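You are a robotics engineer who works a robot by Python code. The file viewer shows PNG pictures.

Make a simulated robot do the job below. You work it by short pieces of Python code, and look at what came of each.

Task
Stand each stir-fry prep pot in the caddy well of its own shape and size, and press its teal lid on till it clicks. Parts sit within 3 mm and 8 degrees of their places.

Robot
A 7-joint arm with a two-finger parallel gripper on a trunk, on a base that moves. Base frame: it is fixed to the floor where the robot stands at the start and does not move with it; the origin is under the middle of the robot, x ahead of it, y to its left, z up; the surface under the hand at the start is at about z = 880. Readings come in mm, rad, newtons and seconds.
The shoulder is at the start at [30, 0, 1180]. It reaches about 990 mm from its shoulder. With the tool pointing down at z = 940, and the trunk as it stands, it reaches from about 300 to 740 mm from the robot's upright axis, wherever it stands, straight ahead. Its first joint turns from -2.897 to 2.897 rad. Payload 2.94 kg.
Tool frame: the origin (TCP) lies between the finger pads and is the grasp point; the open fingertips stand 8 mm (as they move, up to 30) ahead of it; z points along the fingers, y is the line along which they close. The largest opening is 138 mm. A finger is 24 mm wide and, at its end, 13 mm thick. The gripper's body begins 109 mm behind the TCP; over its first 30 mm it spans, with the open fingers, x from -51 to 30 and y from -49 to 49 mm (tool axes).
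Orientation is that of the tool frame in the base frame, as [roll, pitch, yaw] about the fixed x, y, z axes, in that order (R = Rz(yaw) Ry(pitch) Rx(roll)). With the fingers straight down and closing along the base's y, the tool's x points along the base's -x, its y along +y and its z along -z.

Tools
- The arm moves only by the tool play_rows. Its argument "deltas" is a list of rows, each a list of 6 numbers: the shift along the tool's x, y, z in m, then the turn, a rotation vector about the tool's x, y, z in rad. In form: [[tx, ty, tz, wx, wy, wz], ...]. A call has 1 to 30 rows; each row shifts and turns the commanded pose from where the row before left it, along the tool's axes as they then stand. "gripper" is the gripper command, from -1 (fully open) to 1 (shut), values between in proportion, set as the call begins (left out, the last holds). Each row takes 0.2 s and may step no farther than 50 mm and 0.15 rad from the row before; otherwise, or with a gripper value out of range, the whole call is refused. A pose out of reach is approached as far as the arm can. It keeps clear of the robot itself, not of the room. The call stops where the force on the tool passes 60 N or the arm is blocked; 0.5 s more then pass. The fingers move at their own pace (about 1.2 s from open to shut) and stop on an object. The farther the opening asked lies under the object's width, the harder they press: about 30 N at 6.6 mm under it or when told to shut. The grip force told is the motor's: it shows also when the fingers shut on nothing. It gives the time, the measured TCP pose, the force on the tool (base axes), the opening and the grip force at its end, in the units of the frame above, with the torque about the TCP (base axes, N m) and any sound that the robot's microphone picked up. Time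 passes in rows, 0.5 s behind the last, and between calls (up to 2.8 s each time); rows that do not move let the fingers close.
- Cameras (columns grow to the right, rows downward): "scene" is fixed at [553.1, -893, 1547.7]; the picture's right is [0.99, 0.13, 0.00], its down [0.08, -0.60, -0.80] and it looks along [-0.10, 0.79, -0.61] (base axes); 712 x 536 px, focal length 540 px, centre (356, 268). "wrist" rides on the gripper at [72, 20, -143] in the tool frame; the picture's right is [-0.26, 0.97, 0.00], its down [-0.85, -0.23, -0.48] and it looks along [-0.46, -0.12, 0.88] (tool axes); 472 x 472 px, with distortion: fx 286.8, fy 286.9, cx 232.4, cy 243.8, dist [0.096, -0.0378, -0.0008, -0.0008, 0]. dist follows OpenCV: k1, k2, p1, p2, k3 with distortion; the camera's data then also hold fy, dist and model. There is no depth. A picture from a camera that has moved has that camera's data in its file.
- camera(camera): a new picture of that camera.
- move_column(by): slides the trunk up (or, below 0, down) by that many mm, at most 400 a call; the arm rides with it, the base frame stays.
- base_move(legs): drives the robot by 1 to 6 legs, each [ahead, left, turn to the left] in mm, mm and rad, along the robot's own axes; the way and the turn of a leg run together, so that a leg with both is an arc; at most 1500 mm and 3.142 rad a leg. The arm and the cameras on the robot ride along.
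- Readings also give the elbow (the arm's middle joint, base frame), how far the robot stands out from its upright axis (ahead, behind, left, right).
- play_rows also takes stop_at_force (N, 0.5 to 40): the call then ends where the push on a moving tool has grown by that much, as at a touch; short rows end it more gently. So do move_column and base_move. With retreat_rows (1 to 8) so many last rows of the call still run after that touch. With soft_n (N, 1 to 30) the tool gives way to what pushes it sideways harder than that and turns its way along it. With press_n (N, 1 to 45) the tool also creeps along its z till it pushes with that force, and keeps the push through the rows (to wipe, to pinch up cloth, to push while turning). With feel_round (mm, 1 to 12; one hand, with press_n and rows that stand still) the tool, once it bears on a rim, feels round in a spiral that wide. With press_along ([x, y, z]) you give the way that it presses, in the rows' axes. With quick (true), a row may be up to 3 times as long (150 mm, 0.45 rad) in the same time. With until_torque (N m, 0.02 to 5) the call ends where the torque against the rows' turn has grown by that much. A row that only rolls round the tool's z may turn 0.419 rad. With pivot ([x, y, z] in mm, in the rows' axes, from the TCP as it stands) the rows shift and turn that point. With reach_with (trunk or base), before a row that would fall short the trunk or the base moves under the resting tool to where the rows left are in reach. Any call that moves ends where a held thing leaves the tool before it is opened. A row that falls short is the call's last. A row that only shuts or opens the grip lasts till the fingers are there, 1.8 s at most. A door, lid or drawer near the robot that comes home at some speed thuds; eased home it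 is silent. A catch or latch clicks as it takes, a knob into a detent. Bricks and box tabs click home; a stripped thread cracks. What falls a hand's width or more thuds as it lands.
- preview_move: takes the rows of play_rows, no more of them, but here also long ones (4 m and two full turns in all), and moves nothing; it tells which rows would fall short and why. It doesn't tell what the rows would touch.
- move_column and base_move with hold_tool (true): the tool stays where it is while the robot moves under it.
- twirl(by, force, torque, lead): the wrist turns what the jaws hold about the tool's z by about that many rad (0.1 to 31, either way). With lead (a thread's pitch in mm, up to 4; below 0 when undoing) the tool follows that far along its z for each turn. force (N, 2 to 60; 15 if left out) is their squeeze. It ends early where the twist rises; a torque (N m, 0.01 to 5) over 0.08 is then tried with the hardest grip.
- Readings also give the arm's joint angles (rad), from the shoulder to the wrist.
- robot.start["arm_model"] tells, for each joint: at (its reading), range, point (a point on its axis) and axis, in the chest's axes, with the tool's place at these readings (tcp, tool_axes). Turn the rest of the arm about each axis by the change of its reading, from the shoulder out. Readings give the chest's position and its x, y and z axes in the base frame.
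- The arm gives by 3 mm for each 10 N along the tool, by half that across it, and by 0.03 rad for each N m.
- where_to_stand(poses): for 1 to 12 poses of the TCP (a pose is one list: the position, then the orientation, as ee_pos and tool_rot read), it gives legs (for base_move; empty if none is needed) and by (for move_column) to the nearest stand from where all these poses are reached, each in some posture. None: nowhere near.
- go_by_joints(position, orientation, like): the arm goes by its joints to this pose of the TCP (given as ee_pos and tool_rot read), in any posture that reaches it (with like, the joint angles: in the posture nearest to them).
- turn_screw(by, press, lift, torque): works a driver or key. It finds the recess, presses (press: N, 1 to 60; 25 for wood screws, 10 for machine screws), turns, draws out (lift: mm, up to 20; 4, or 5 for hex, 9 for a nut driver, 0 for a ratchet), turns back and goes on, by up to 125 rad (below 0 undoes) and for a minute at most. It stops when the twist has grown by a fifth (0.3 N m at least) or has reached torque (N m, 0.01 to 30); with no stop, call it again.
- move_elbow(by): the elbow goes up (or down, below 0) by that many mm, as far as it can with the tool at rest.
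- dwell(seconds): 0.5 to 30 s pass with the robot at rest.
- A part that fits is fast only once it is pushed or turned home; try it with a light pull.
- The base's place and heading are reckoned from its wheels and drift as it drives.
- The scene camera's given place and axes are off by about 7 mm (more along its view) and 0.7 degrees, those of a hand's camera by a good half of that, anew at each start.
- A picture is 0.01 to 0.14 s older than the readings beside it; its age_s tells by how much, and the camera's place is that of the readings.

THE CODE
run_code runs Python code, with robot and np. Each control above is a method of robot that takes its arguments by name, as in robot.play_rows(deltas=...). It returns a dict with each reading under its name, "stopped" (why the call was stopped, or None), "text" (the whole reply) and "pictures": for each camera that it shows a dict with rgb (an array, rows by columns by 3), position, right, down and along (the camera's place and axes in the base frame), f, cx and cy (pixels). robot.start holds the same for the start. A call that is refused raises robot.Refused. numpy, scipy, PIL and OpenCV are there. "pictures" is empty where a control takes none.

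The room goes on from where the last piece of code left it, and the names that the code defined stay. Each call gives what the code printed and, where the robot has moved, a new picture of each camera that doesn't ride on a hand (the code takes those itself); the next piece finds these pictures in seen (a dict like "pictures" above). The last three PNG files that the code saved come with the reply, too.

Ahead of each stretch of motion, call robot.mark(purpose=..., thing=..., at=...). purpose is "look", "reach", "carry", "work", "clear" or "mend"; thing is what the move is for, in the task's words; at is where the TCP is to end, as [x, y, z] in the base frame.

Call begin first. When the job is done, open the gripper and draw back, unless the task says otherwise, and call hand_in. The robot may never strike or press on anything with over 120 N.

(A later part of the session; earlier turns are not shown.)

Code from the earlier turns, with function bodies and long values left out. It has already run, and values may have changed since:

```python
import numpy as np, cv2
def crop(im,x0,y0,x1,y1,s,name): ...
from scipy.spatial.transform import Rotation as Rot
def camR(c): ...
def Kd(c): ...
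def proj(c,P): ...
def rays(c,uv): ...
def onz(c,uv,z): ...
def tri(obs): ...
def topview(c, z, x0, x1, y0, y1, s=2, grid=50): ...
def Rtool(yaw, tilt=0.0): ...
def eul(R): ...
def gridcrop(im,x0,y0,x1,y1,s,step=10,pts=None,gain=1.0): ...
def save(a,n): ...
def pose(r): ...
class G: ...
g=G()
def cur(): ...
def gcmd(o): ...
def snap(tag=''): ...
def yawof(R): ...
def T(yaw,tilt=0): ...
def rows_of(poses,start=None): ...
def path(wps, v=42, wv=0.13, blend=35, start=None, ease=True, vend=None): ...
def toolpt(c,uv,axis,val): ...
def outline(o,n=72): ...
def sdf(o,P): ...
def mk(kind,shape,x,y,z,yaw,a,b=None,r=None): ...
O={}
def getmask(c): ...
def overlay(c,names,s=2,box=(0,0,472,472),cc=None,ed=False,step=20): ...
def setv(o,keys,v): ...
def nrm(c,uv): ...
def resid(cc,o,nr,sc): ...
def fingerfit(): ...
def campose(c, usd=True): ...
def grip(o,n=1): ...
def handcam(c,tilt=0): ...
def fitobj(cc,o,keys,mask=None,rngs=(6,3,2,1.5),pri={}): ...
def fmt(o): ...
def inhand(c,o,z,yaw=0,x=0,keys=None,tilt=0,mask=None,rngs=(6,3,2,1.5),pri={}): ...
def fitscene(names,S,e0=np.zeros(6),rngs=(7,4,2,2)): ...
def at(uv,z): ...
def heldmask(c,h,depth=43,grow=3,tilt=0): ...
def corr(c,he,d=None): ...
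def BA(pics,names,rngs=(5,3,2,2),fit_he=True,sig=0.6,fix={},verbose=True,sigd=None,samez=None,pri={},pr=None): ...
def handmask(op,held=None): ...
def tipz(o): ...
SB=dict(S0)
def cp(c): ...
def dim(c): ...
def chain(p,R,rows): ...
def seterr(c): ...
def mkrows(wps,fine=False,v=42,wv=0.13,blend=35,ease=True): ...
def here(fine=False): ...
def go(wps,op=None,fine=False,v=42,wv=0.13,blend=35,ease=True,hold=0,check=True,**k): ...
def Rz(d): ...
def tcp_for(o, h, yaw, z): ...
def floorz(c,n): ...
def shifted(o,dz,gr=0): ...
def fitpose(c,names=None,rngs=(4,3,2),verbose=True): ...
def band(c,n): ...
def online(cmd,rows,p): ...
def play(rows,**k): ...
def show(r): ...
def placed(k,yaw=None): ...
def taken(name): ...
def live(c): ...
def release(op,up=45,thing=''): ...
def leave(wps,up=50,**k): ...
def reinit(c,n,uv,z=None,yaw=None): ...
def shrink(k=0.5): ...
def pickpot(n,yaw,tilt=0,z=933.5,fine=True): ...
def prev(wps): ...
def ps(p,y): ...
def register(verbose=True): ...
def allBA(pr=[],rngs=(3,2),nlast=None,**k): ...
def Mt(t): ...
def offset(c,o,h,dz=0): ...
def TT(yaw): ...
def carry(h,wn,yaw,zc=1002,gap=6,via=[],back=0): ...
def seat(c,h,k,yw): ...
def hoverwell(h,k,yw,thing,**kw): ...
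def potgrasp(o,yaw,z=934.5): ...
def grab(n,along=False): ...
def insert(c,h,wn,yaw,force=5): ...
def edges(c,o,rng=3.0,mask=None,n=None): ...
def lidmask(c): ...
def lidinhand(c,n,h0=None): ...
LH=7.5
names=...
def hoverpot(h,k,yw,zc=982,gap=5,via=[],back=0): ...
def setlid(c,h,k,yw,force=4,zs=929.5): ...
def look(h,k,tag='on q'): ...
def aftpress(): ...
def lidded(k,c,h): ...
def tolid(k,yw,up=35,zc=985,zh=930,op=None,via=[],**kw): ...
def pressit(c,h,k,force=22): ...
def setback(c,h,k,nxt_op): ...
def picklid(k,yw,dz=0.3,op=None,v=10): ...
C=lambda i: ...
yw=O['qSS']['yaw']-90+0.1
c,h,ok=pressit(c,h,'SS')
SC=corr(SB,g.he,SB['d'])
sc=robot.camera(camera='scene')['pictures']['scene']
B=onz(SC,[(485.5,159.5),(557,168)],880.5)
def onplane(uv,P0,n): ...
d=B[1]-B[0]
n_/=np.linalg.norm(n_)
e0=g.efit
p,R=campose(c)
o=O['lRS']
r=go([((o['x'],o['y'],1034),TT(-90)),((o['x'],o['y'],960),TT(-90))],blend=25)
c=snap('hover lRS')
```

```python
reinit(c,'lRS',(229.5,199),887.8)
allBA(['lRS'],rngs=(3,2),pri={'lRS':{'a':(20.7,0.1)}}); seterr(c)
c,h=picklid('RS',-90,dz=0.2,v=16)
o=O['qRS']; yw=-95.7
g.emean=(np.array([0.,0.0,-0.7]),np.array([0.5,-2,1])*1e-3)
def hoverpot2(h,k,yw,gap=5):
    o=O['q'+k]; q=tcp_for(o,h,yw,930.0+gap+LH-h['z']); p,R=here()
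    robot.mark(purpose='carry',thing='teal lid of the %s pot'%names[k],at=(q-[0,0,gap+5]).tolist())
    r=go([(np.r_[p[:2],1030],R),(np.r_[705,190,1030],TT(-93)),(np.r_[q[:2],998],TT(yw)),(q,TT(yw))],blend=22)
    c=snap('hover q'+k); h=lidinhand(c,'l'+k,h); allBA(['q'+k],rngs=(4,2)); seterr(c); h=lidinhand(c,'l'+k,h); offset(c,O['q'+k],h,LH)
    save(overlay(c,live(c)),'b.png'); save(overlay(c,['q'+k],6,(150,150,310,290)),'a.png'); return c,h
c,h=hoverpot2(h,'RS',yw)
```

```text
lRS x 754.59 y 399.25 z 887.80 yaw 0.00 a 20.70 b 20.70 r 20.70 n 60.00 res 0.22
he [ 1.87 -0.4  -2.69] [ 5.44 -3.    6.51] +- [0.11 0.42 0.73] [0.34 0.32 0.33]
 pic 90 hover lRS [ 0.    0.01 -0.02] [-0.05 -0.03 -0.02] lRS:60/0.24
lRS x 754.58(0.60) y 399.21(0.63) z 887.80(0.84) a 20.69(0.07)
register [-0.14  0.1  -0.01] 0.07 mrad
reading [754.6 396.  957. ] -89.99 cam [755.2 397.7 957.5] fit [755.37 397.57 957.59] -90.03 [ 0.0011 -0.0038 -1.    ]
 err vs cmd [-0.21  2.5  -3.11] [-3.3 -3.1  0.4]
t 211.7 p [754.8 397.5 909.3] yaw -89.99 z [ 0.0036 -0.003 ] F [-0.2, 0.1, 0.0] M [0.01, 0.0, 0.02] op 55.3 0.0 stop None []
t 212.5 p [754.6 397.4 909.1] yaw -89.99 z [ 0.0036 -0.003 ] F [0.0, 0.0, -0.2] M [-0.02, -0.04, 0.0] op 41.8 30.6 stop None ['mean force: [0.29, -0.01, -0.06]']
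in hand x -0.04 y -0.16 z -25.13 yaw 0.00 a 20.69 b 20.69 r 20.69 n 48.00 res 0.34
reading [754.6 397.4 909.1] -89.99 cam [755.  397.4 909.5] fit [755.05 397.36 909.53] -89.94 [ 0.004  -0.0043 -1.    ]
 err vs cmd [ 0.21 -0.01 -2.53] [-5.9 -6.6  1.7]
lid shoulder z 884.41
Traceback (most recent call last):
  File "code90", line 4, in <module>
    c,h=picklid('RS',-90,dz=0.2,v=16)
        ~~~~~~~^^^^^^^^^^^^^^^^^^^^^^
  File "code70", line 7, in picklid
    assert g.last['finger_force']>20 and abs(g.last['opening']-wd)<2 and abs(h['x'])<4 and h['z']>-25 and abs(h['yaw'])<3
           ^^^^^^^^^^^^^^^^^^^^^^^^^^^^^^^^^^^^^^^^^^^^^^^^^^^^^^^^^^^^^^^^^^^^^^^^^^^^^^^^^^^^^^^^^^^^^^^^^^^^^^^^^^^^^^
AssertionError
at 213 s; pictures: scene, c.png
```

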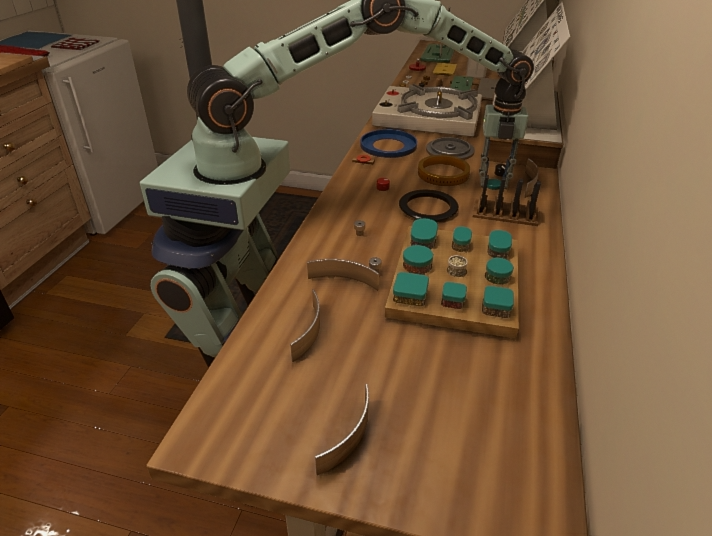

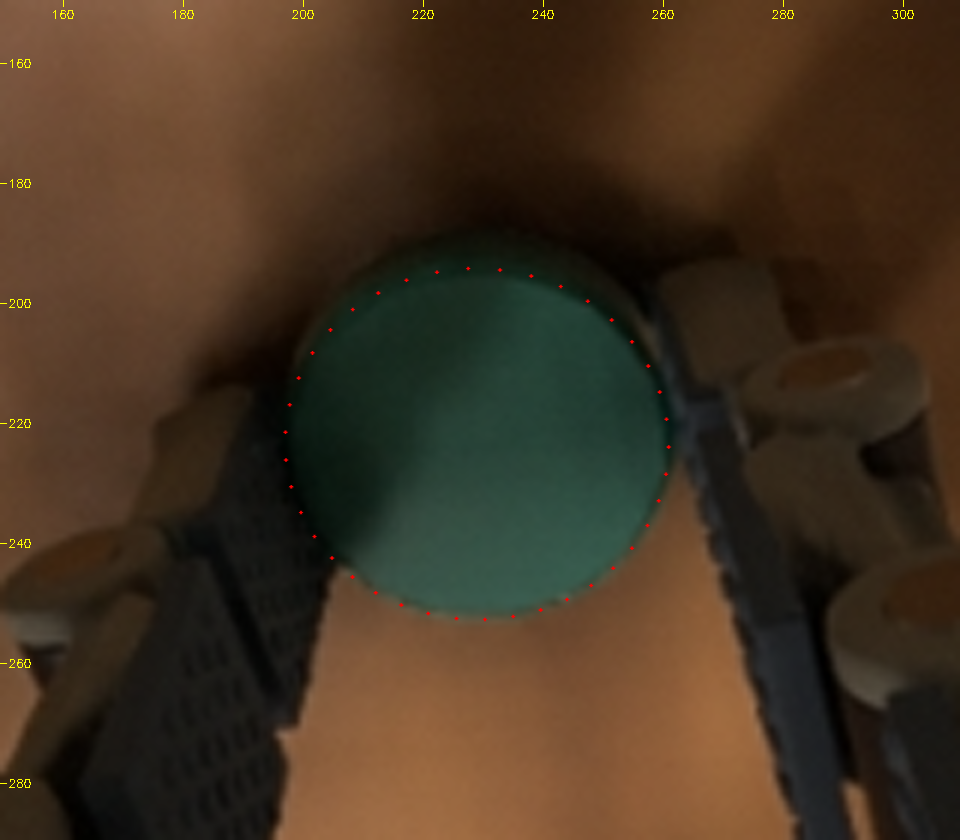

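```python
print(O['lRS'], O['qRS'])
print(here())
print({k:v for k,v in g.last.items() if k not in ('pictures','text')})
```

```text
{'kind': 'lid', 'shape': 'ro', 'x': np.float64(754.7254351973909), 'y': np.float64(399.1060131262528), 'z': np.float64(887.8021716207617), 'yaw': np.float64(0.0), 'a': np.float64(20.686575768171686), 'b': np.float64(20.686575768171686), 'r': np.float64(20.686575768171686), 'n': 60, 'res': 0.22430778495249476} {'kind': 'rim', 'shape': 'ro', 'x': np.float64(648.5723053586261), 'y': np.float64(-21.485512040225956), 'z': np.float64(929.9142957678423), 'yaw': np.float64(0.0), 'a': np.float64(17.32089477332941), 'b': np.float64(17.32089477332941), 'r': np.float64(17.32089477332941)}
(array([754.84302684, 398.17265238, 911.36811242]), array([[-0.00032539,  0.99999977, -0.00059876],
       [ 0.99999779,  0.00032664,  0.0020748 ],
       [ 0.002075  , -0.00059808, -0.99999767]]))
{'stopped': None, 'clock': 212.5, 'ee_pos': [754.6, 397.4, 909.1], 'tool_rot': [3.138, 0.003, 1.571], 'contact_force': [0.0, 0.0, -0.2], 'mean force': [0.29, -0.01, -0.06], 'moment': [-0.02, -0.04, 0.0], 'opening': 41.8, 'finger_force': 30.6, 'joint angles': [-0.719, 1.101, -0.276, 0.979, 0.272, 1.091, 1.915], 'elbow': [449.6, 277.8, 1315.3], "joints allow a turn about the tool's z of": [1.222, -5.411], 'trunk travel left (down, up)': [-401.0, 53.0], 'robot x, y, heading': [134.0, 97.7, -0.117], 'stands out': [628.0, 283.0, 465.0, 283.0], 'chest position': [136.8, 102.1, 1180.1], 'chest axes': [[0.9929, -0.1193, 0.0], [0.1193, 0.9929, 0.0], [0.0, 0.0, 1.0]]}
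at 213 s; pictures: none, as the robot has not moved
```

```python
c0=g.pics[-1]; print(c0['tag'])
c1=robot.camera(camera='wrist')['pictures']['wrist']
save(gridcrop(c1['rgb'],150,130,330,290,5,gain=2.0),'a.png')
s=robot.camera(camera='scene')['pictures']['scene']; save(s['rgb'],'b.png')
print(names)
```

```text
grip lRS
{'RM': 'medium round', 'RL': 'large round', 'RS': 'small round', 'OS': 'small oblong', 'OM': 'medium oblong', 'OL': 'large oblong', 'SS': 'small square', 'SM': 'medium square', 'SL': 'large square'}
at 213 s; pictures: a.png, b.png
```

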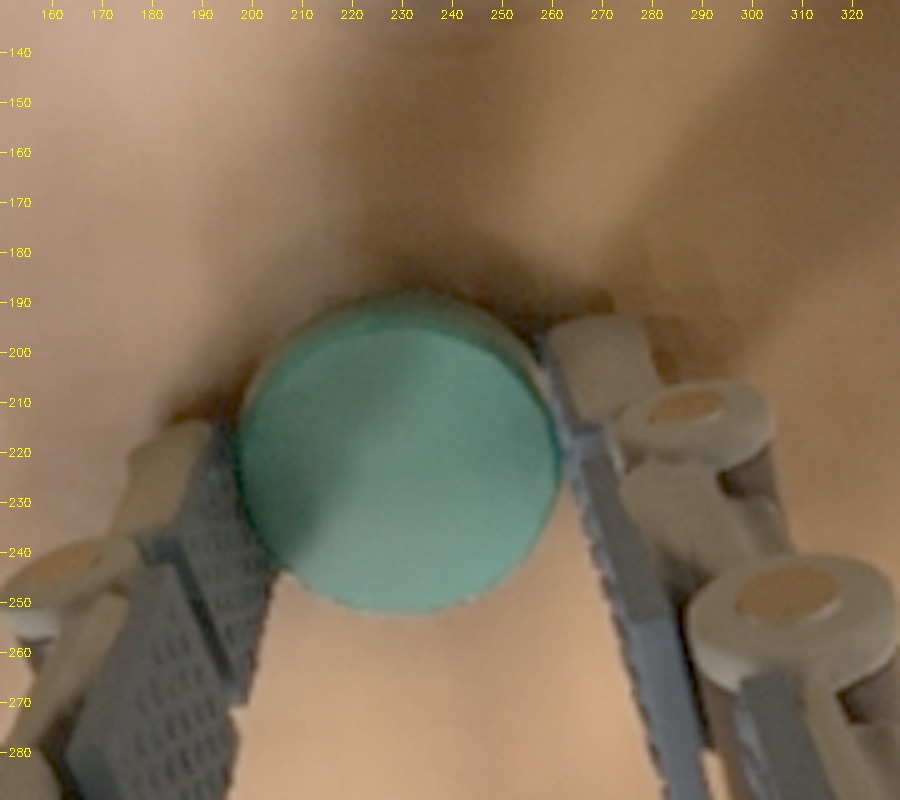

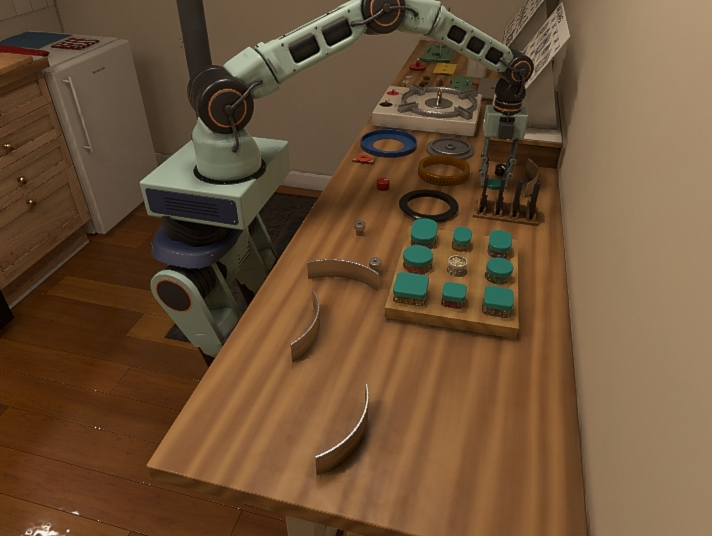

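```python
h=dict(O['lRS']); h.update(x=-1.2,y=0.2,z=-22,yaw=0)
g.emean=(np.array([0,0,-0.7]),np.array([0.5,-2,1])*1e-3)
yw=-95.7
o=O['qRS']; q=tcp_for(o,h,yw,930.3+5+LH-h['z']); p,R=here()
print(p,q)
robot.mark(purpose='carry',thing='teal lid of the small round pot',at=(q-[0,0,10]).tolist())
g.efit=(0.5*g.efit[0]+0.5*g.emean[0],0.5*g.efit[1]+0.5*g.emean[1])
r=go([(np.r_[p[:2],1030],R),(np.array([705,190,1030.]),TT(-93)),(np.r_[q[:2],998],TT(yw)),(q,TT(yw))],blend=22)
c=snap('hover qRS'); h=lidinhand(c,'lRS',h); allBA(['qRS'],rngs=(4,2)); seterr(c); h=lidinhand(c,'lRS',h); offset(c,O['qRS'],h,LH)
save(overlay(c,live(c)),'b.png'); save(overlay(c,['qRS'],6,(150,150,310,290)),'a.png')
```

```text
[754.84302684 397.37265238 911.36811242] [648.25411054 -22.65971477 964.8       ]
t 216.1 p [647.9 -22.5 964.5] yaw -95.66 z [-0.0055 -0.0085] F [0.5, 0.1, -0.4] M [-0.03, -0.03, 0.03] op 41.8 29.8 stop None []
in hand x -1.73 y 0.14 z -22.48 yaw 0.00 a 20.69 b 20.69 r 20.69 n 66.00 res 0.49
he [ 1.85 -0.38 -2.65] [ 5.42 -3.04  6.49] +- [0.11 0.42 0.72] [0.34 0.32 0.33]
 pic 92 hover qRS [-1.8   0.55 -0.22] [ 0.43 -2.02 -0.48] kRM:86/0.30 kRL:59/0.42 kOS:82/0.55 kOL:68/0.47 kOM:53/0.55 kSM:39/0.28 kSL:29/0.27 kSS:42/0.34
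qRS x 648.61(0.10) y -21.52(0.11) z 929.88(0.83)
register [-0.49  0.13  0.07] -0.44 mrad
reading [647.9 -22.5 964.5] -95.66 cam [650.2 -21.8 963.6] fit [648.75 -21.53 963.94] -95.70 [-0.0059 -0.0082 -0.9999]
 err vs cmd [ 0.49  1.13 -1.56] [-7.7  3.9  1.1]
in hand x -1.79 y 0.13 z -22.30 yaw 0.00 a 20.66 b 20.66 r 20.66 n 66.00 res 0.49
 held minus place [-0.35  1.68] yaw -5.70 z 941.62 lean [5.9 8.2]
at 216 s; pictures: scene, b.png, a.png
```

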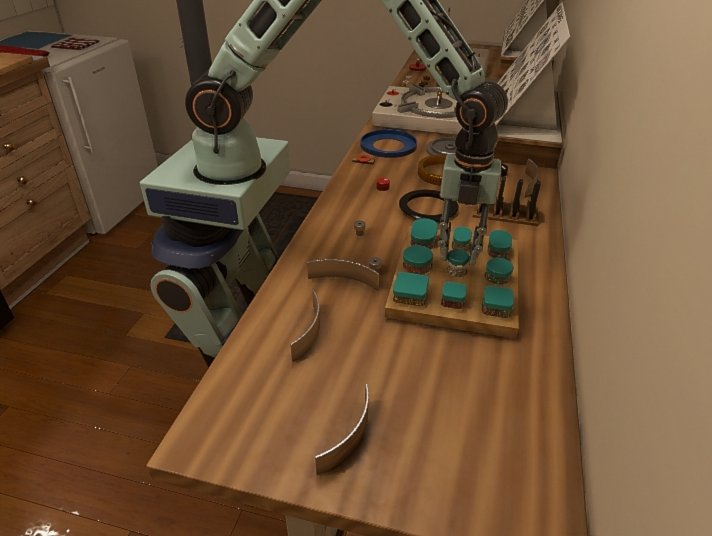

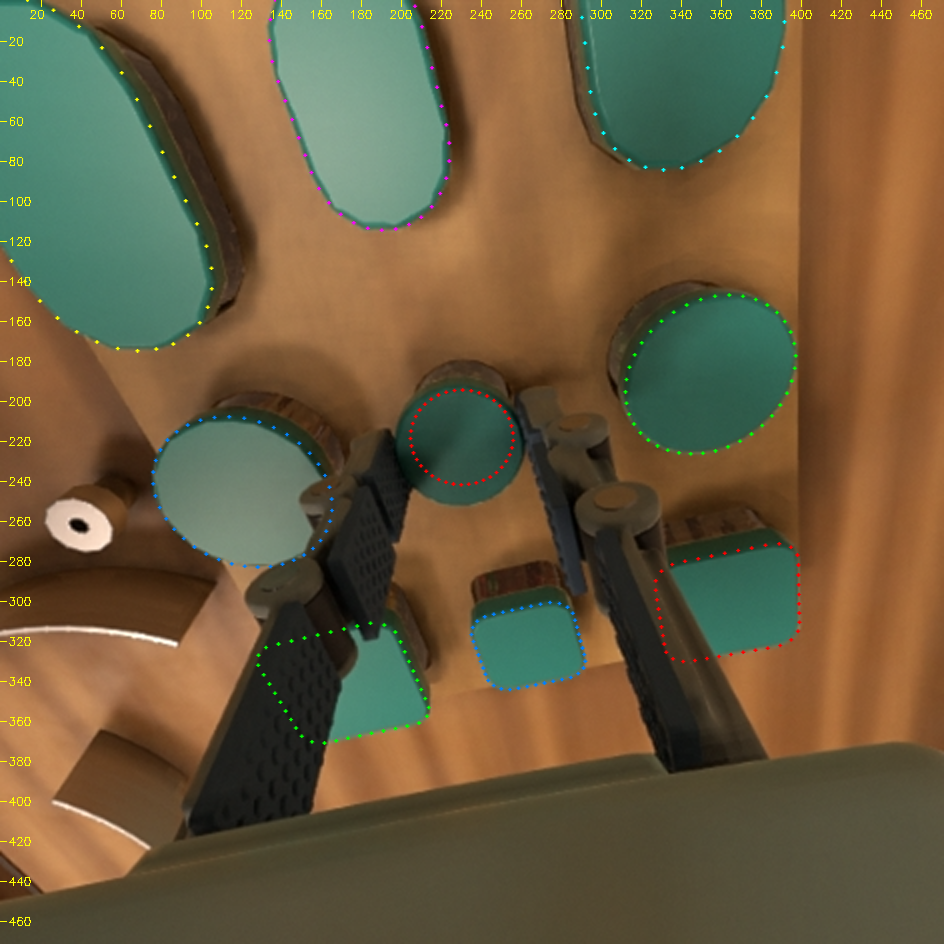

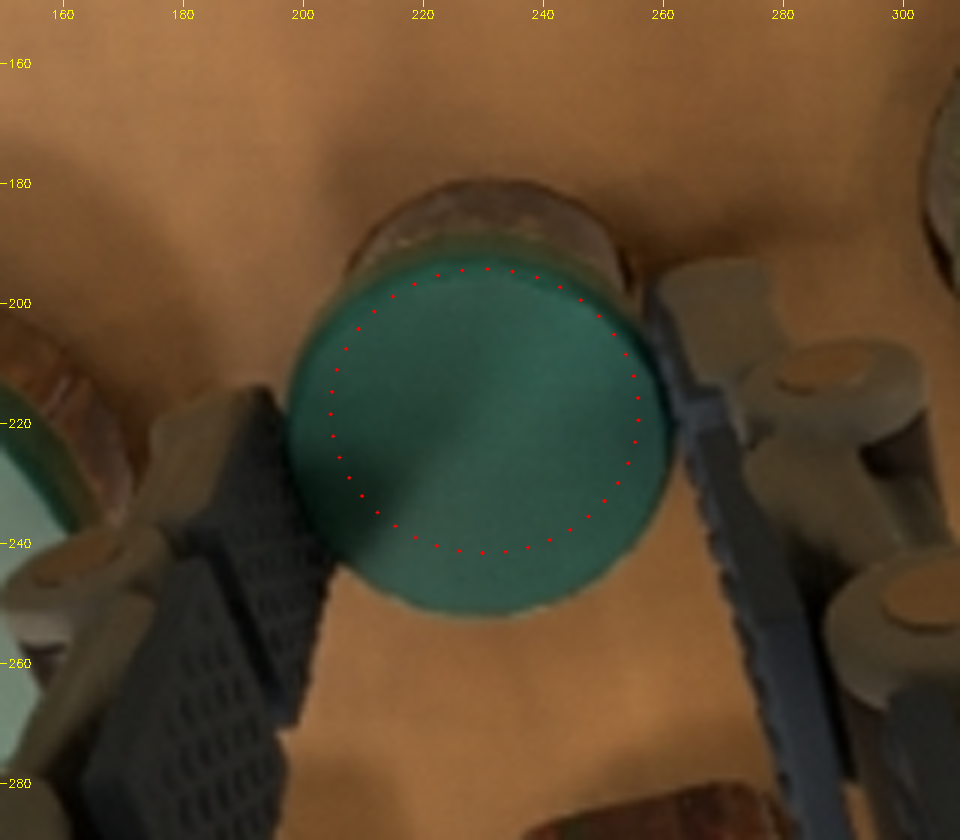

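```python
hc=handcam(c,0)
import cv2
def drawlid(c,h,col=(255,0,0),sc=8,box=(185,175,275,265),gain=2.2):
    hc=handcam(c,0)
    t=np.linspace(0,2*np.pi,48,endpoint=False)
    P=np.c_[h['x']+h['a']*np.cos(t),h['y']+h['a']*np.sin(t),np.full(48,h['z'])]
    uv=proj(hc,P)
    im=np.clip(c['rgb'][box[1]:box[3],box[0]:box[2]].astype(float)*gain,0,255).astype(np.uint8)
    im=cv2.resize(im,None,fx=sc,fy=sc,interpolation=cv2.INTER_CUBIC)
    for u,v in uv: cv2.circle(im,(int(round((u-box[0]+.5)*sc)),int(round((v-box[1]+.5)*sc))),1,col,-1)
    return im
h2=dict(h); h2.update(x=-1.2,y=0.2,z=-21.7)
save(np.hstack([drawlid(c,h),drawlid(c,h2)]),'a.png')
```

```text
at 216 s; pictures: a.png
```

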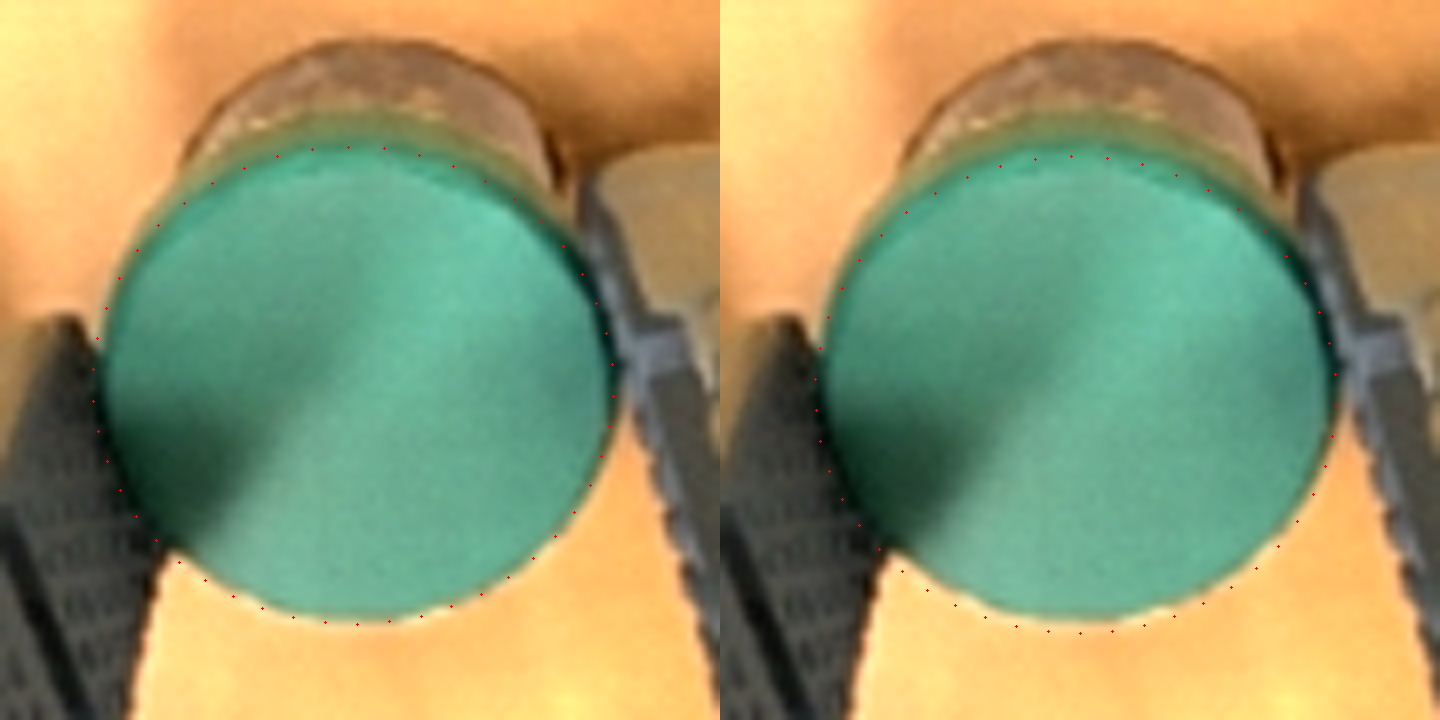

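```python
shrink(0.55); c,h=setlid(c,h,'RS',yw)
```

```text
t 217.9 p [648.  -24.1 956.3] yaw -95.66 z [0.0028 0.0017] F [1.1, 1.1, 1.1] M [0.0, -0.04, 0.02] op 41.8 30.1 stop stopped in row 6: the force on the tool changed by as much as was asked; the commanded pose now lies on the row's line, as far along as the tool got []
in hand x -1.90 y 0.22 z -22.07 yaw 0.00 a 20.66 b 20.66 r 20.66 n 65.00 res 0.38
reading [648.  -24.1 956.3] -95.66 cam [650.  -23.4 955.9] fit [648.38 -22.67 955.92] -95.69 [ 0.0037  0.0013 -1.    ]
 err vs cmd [-0.27  1.4  -0.38] [-2.7 -2.5  1.2]
 held minus place [-0.35  0.91] yaw -5.69 z 933.86 lean [-3.7 -1.3]
at 218 s; pictures: scene, a.png
```

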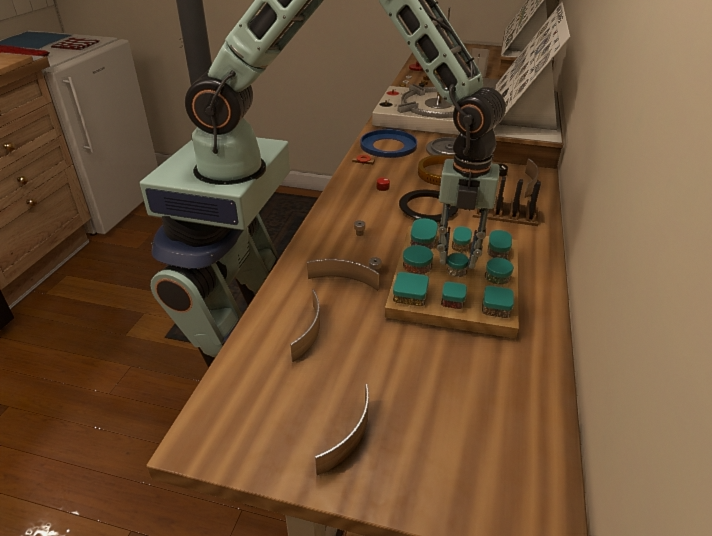

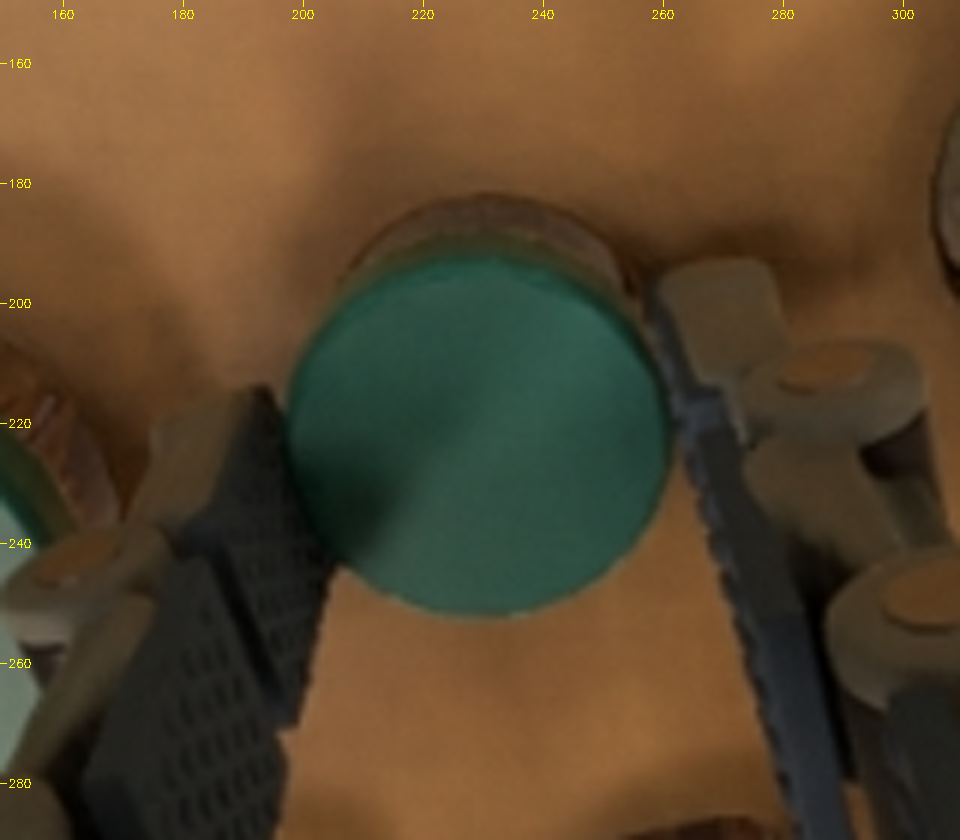

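```python
c,h,ok=pressit(c,h,'RS'); print(ok)
```

```text
t 219.1 p [648.4 -24.3 955.4] yaw -95.78 z [ 0.0076 -0.0008] F [-1.9, -1.1, 22.7] M [-0.03, 0.15, 0.01] op 41.8 29.6 stop None ['mean force: [-1.1, -0.05, 16.18]', 'heard: snap']
in hand x -1.76 y 0.24 z -22.35 yaw 0.00 a 20.66 b 20.66 r 20.66 n 65.00 res 0.42
 held minus place [-0.03  0.36] yaw -5.71 z 932.23 lean [-6.9 -0.2]
t 220.2 p [648.2 -25.1 964.1] yaw -95.72 z [0.0048 0.0015] F [1.1, -0.4, -0.2] M [-0.05, -0.03, -0.03] op 41.8 29.8 stop None ['mean force: [0.84, -0.53, -0.45]']
in hand x -1.83 y 0.18 z -22.24 yaw 0.00 a 20.66 b 20.66 r 20.66 n 66.00 res 0.42
reading [648.2 -25.1 964.1] -95.72 cam [649.3 -22.8 964. ] fit [648.38 -23.51 963.12] -95.71 [ 0.0045  0.0027 -1.    ]
 err vs cmd [-0.25  0.63  2.55] [-1.3 -3.3  0.8]
 held minus place [-0.38  0.04] yaw -5.71 z 940.89 lean [-4.5 -2.7]
True
at 220 s; pictures: scene, a.png
```

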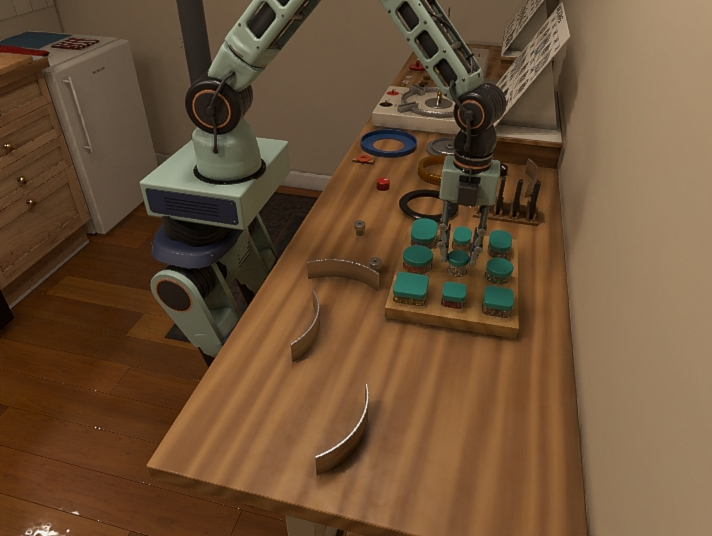

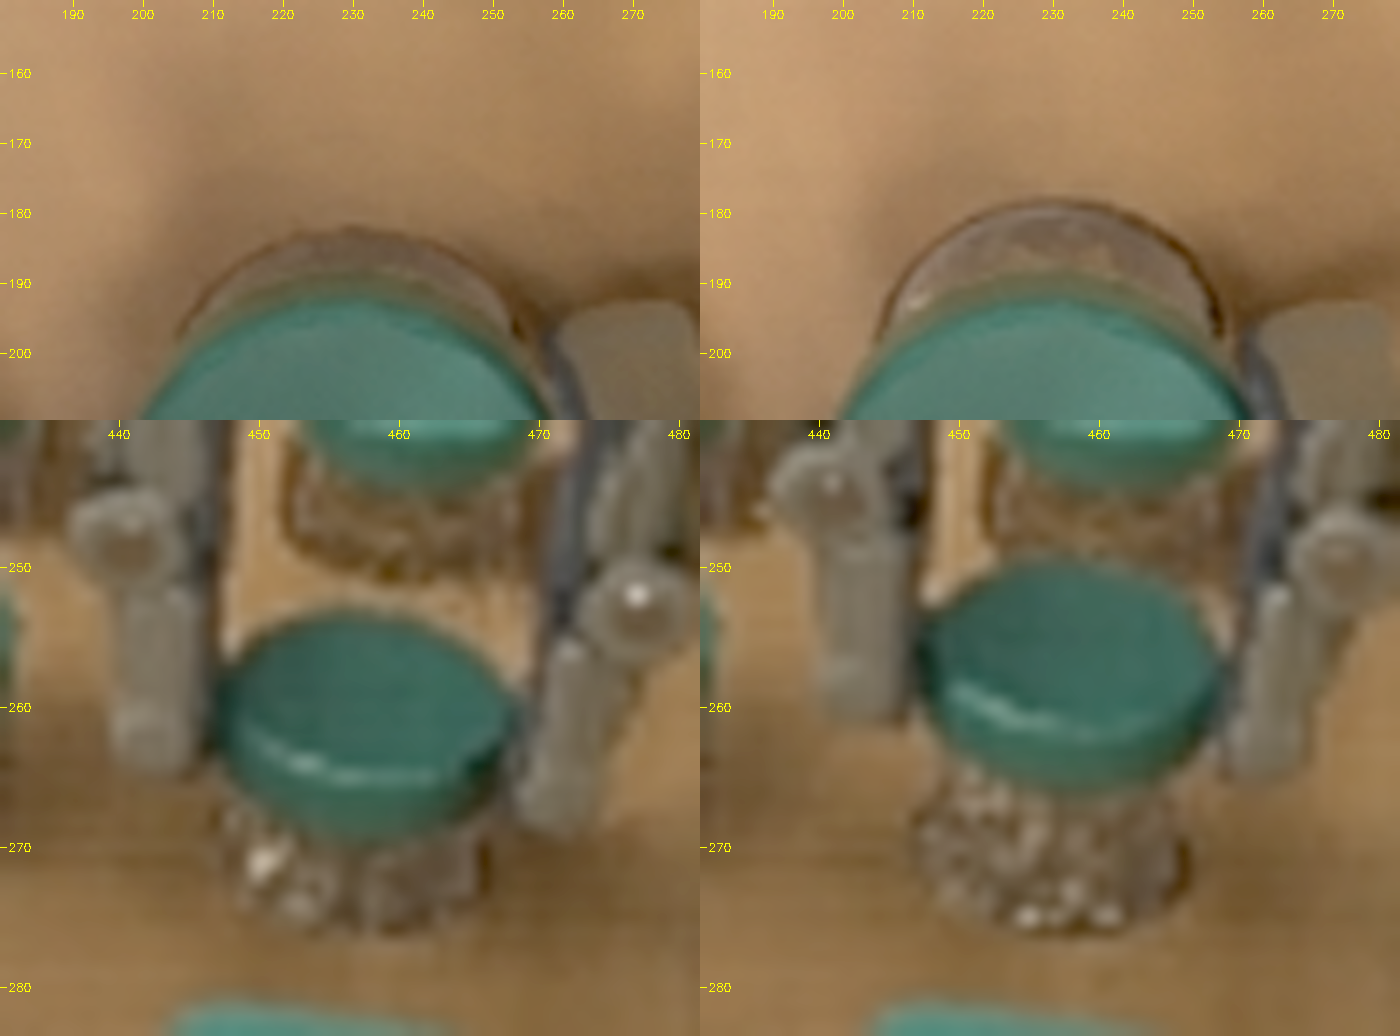

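```python
ch=[q for q in g.pics if q['tag']=='hover qRS'][-1]; cpz=[q for q in g.pics if q['tag']=='pressed qRS'][-1]
save(np.hstack([gridcrop(q['rgb'],200,170,262,205,9,gain=2.0) for q in (ch,cpz,c)]),'a.png')
r=robot.camera(camera='scene')['pictures']['scene']
save(gridcrop(r['rgb'],385,215,525,325,8,gain=1.5),'b.png')
```

```text
at 220 s; pictures: a.png, b.png
```

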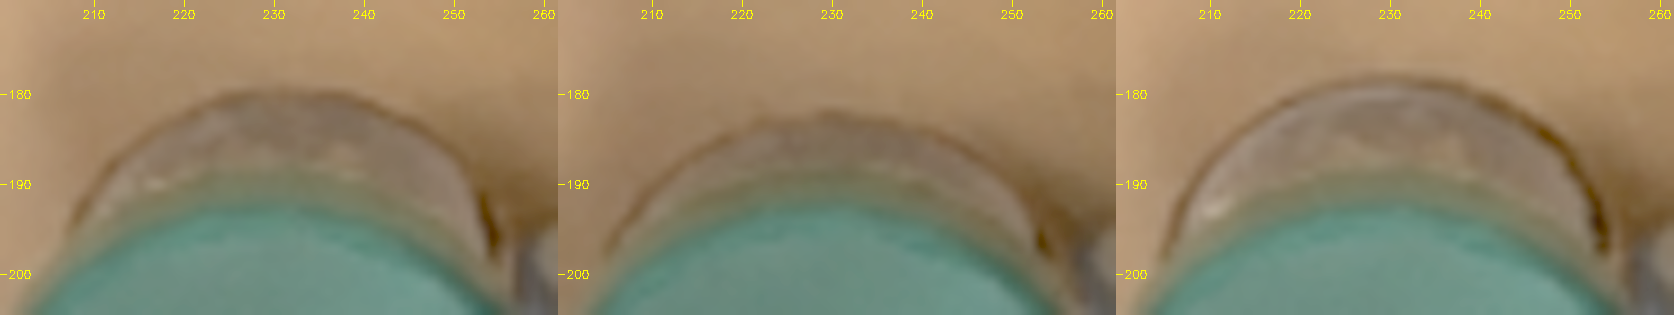

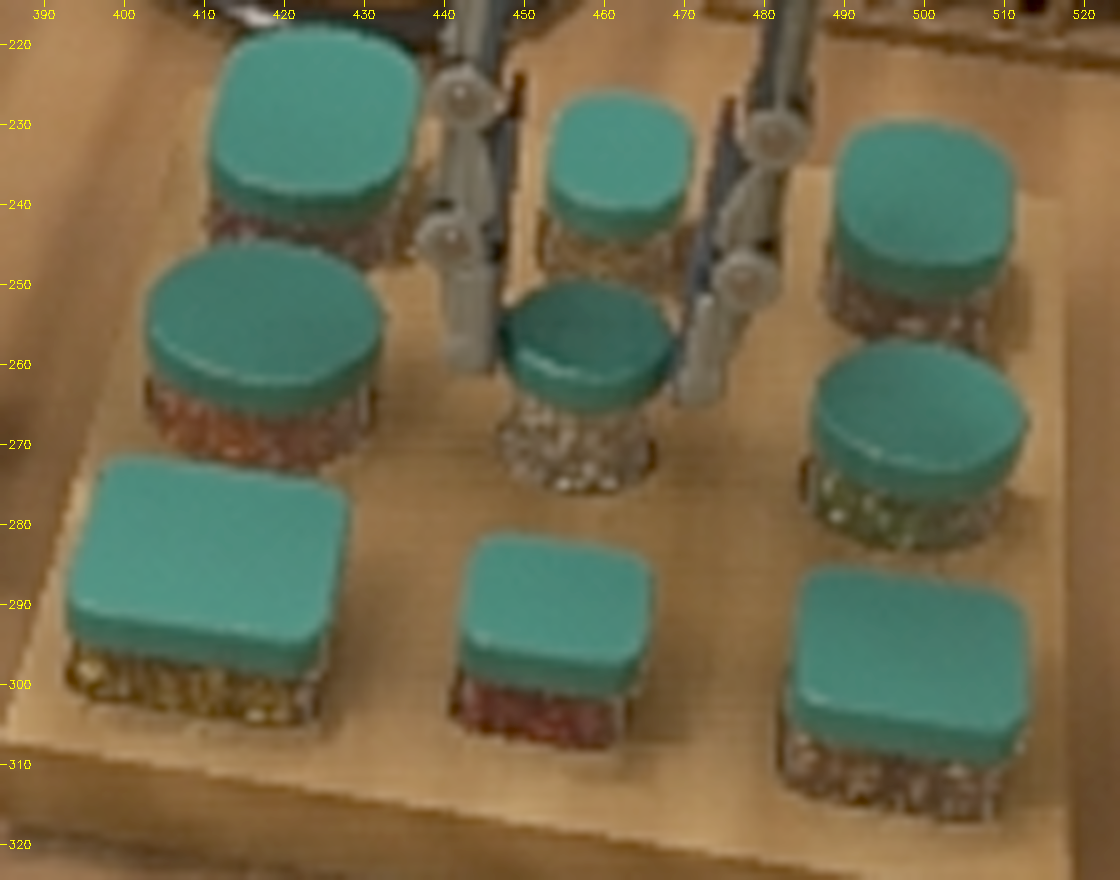

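```python
setback(c,h,'RS',54)
print(g.last['opening'], g.last['contact_force'])
c=snap('released RS'); save(gridcrop(c['rgb'],150,130,330,290,5,gain=1.6),'a.png')
```

```text
t 220.7 p [649.  -23.8 955.6] yaw -95.72 z [0.0048 0.0015] F [-0.7, 0.1, 4.3] M [-0.02, 0.03, 0.0] op 41.8 30.0 stop None []
t 221.7 p [648.8 -23.7 955.6] yaw -95.72 z [0.0048 0.0015] F [-0.2, 0.0, 0.3] M [-0.03, -0.02, 0.0] op 54.3 0.0 stop None ['mean force: [-0.04, -0.13, 0.49]']
54.3 [-0.2, 0.0, 0.3]
at 222 s; pictures: scene, a.png
```

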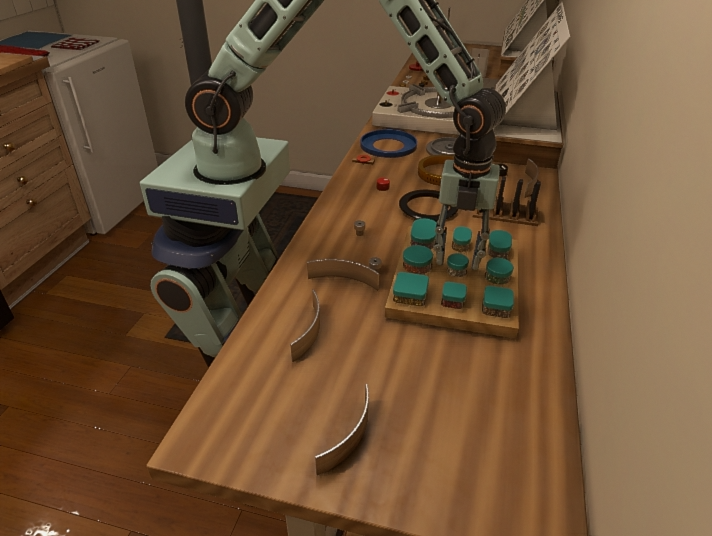

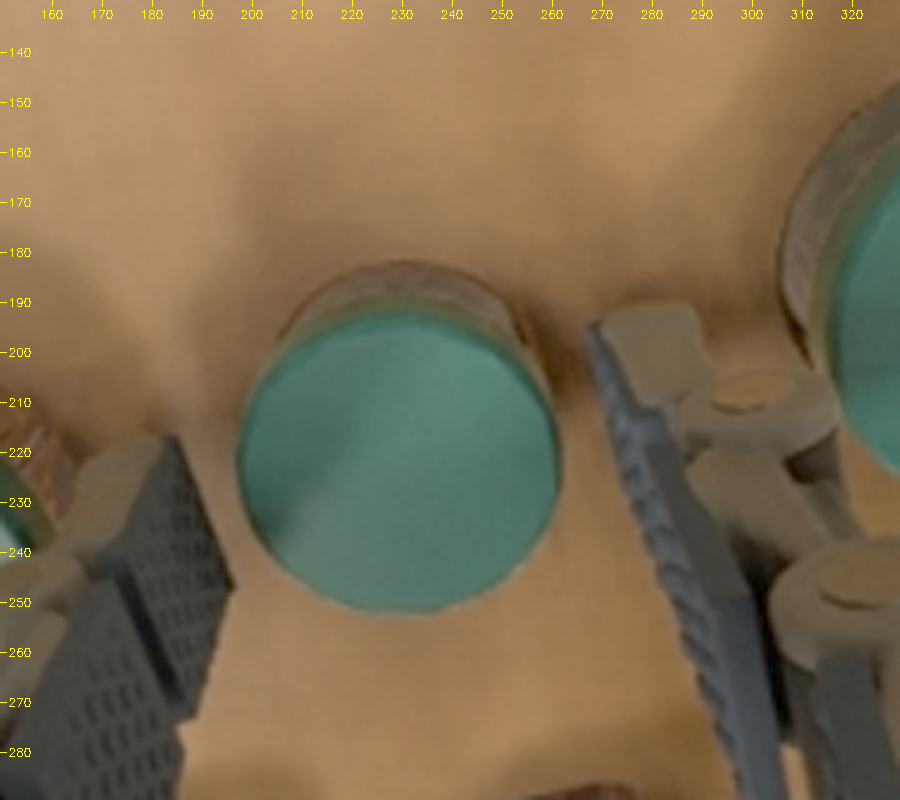

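```python
p,R=here()
robot.mark(purpose='clear',thing='teal lid of the small round pot',at=[590,0,1100])
r=go([(p+[0,0,70],R)])
cA=snap('final A')
r=go([(np.array([590,0,1100.]),R)],op=130)
cB=snap('final B')
for c in (cA,cB): fitpose(c,rngs=(5,3,2),verbose=True)
save(overlay(cA,live(cA)),'a.png'); save(overlay(cB,live(cB)),'b.png')
```

```text
t 222.8 p [ 650.6  -23.6 1023.8] yaw -95.72 z [0.0068 0.0013] F [-0.1, 0.6, 0.3] M [-0.01, 0.02, -0.05] op 54.3 0.0 stop None []
t 223.9 p [ 588.4    0.4 1097.9] yaw -95.66 z [ 0.0063 -0.0036] F [-0.6, -1.0, -0.1] M [-0.02, -0.01, 0.0] op 129.2 0.0 stop None []
 pic 97 final A [-0.73 -0.06  0.35] [ 1.14 -1.63  0.65] kRM:68/0.33 kRL:52/0.41 kOS:98/0.44 kOL:110/0.44 kOM:67/0.51 kSL:30/0.34 kSS:51/0.27 kRS:56/0.86
 pic 98 final B [-0.68  0.23 -0.98] [ 0.16 -1.55  0.65] kRM:60/0.18 kRL:62/0.25 kOS:72/0.36 kOL:99/0.37 kOM:72/0.44 kSL:60/0.23 kSS:43/0.31 kRS:45/0.52
at 224 s; pictures: scene, a.png, b.png
```

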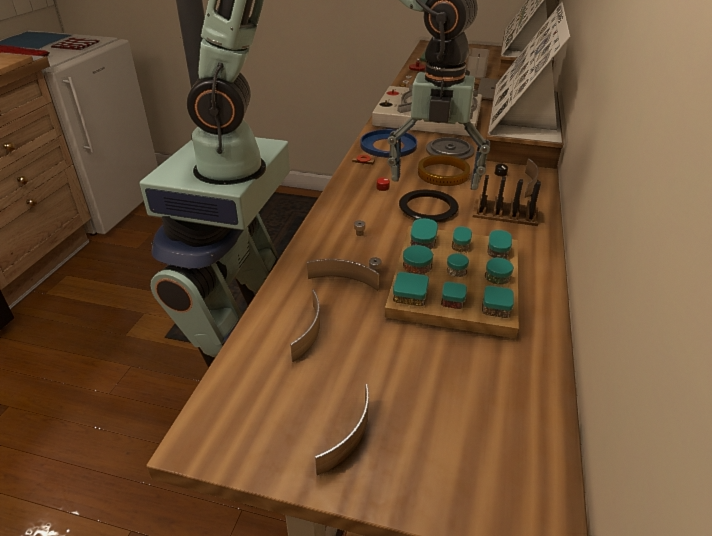

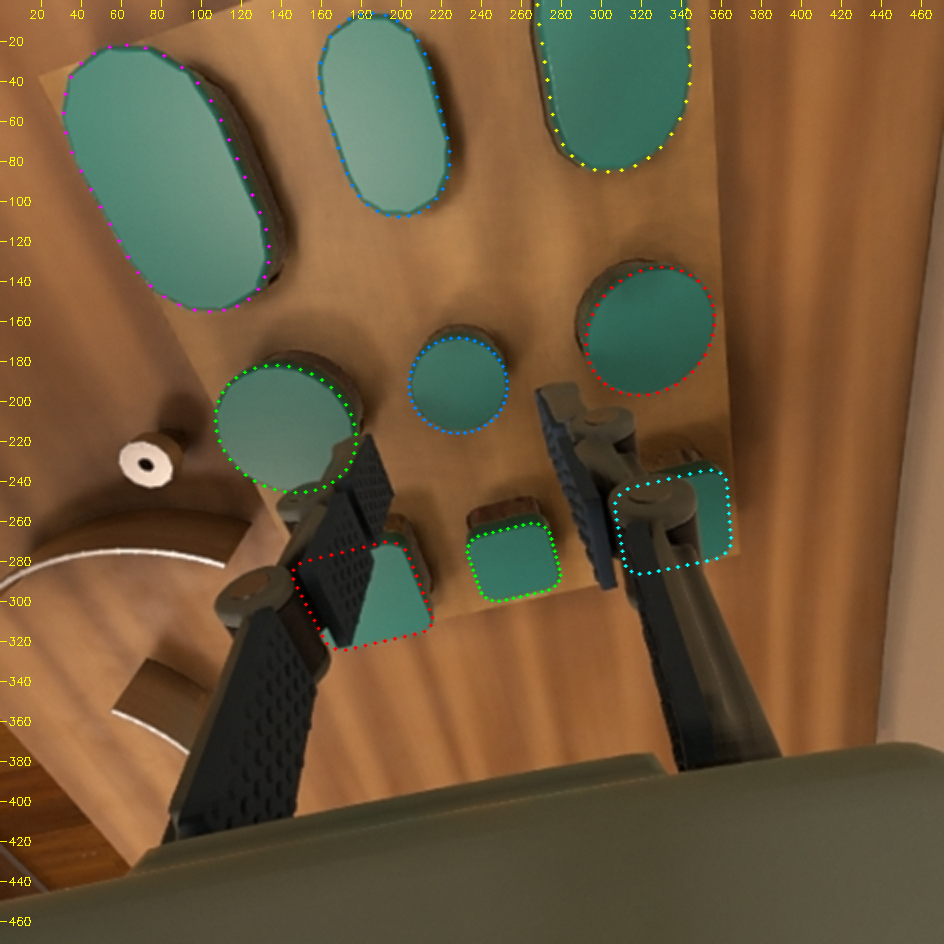

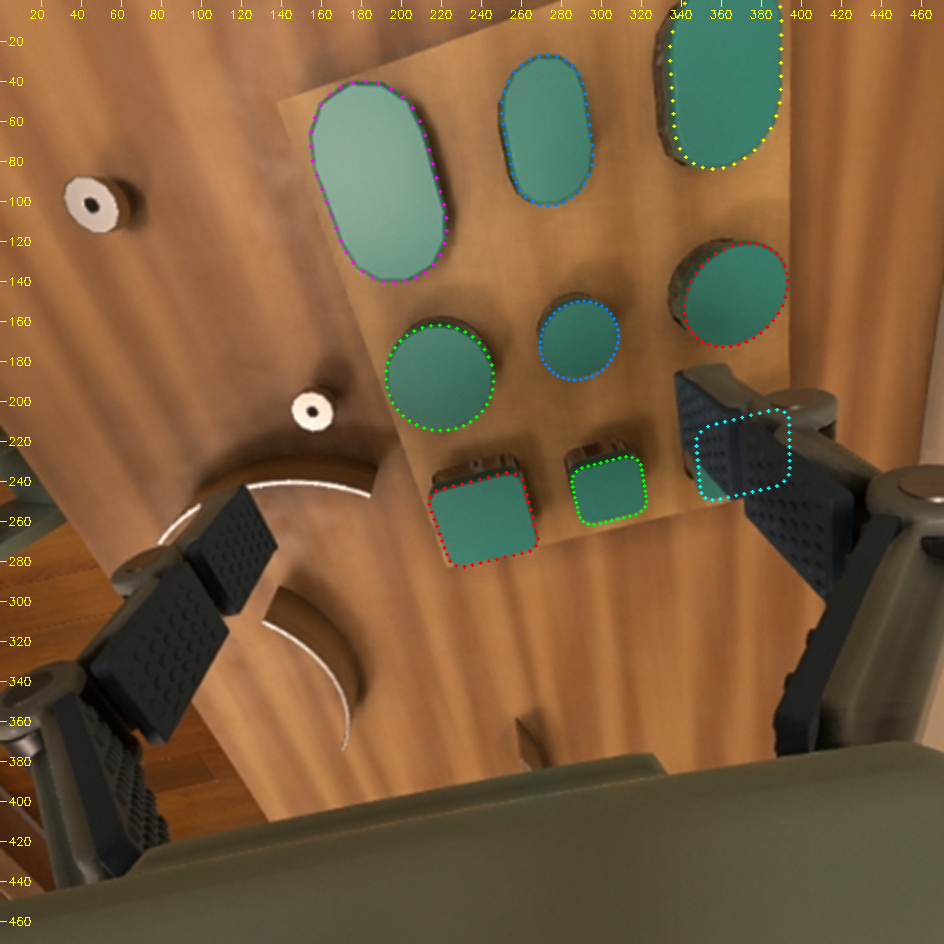

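```python
try:
    allBA(['kRS'],rngs=(3,2))
except Exception as e: print('BA',e)
print([k for k in O])
for k in names:
    l=O['k'+k]; w=O.get('w'+k)
    if w is None: print(k,'no well key',round(l['z'],1)); continue
    dy=0 if l['shape']=='ro' else (l['yaw']-w['yaw']+45)%90-45
    print(k,'lid-well %.2f %.2f  dist %.2f  yaw %.2f  z %.2f'%(l['x']-w['x'],l['y']-w['y'],np.hypot(l['x']-w['x'],l['y']-w['y']),dy,l['z']))
s0=robot.start['pictures']['scene']['rgb']; s1=robot.camera(camera='scene')['pictures']['scene']['rgb']
save(np.hstack([gridcrop(q,270,30,590,490,2,gain=1.3) for q in (s0,s1)]),'a.png')
save(gridcrop(s1,380,205,530,340,7,gain=1.5),'b.png')
```

```text
he [ 1.83 -0.31 -2.68] [ 5.45 -3.16  6.46] +- [0.11 0.42 0.72] [0.33 0.32 0.33]
 pic 98 final B [-0.57  0.09 -0.96] [-0.07 -1.46  0.55] kRM:60/0.19 kRL:62/0.24 kOS:72/0.35 kOL:99/0.35 kOM:72/0.44 kSL:60/0.29 kSS:43/0.42 kRS:45/0.13
kRS x 649.28(0.14) y -21.45(0.20) z 932.69(0.95)
register [-0.42  0.21  0.02] -0.55 mrad
['pOL', 'pRS', 'lRL', 'lOM', 'lOL', 'lRM', 'wOL', 'wOM', 'wOS', 'wRL', 'wRM', 'wRS', 'wSL', 'wSM', 'wSS', 'pOM', 'pOS', 'pRL', 'pRM', 'pSL', 'pSM', 'pSS', 'lOS', 'lRS', 'lSL', 'lSM', 'lSS', 'qOL', 'qRL', 'qSS', 'qRS', 'qRM', 'qOS', 'qOM', 'qSL', 'qSM', 'kRM', 'kRL', 'kOS', 'kOL', 'kOM', 'kSM', 'kSL', 'kSS', 'kRS']
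RM lid-well 0.60 -0.40  dist 0.72  yaw 0.00  z 932.49
RL lid-well -0.71 0.35  dist 0.79  yaw 0.00  z 932.81
RS lid-well -0.73 0.62  dist 0.96  yaw 0.00  z 932.67
OS lid-well 0.97 0.44  dist 1.07  yaw 0.13  z 932.98
OM lid-well -0.15 -0.37  dist 0.40  yaw -0.66  z 933.29
OL lid-well -0.66 0.10  dist 0.67  yaw 0.30  z 932.98
SS lid-well -0.02 -1.67  dist 1.67  yaw 0.21  z 931.83
SM lid-well 0.59 0.93  dist 1.10  yaw -0.38  z 932.86
SL lid-well -0.79 -0.60  dist 0.99  yaw -0.04  z 932.80
at 224 s; pictures: a.png, b.png
```

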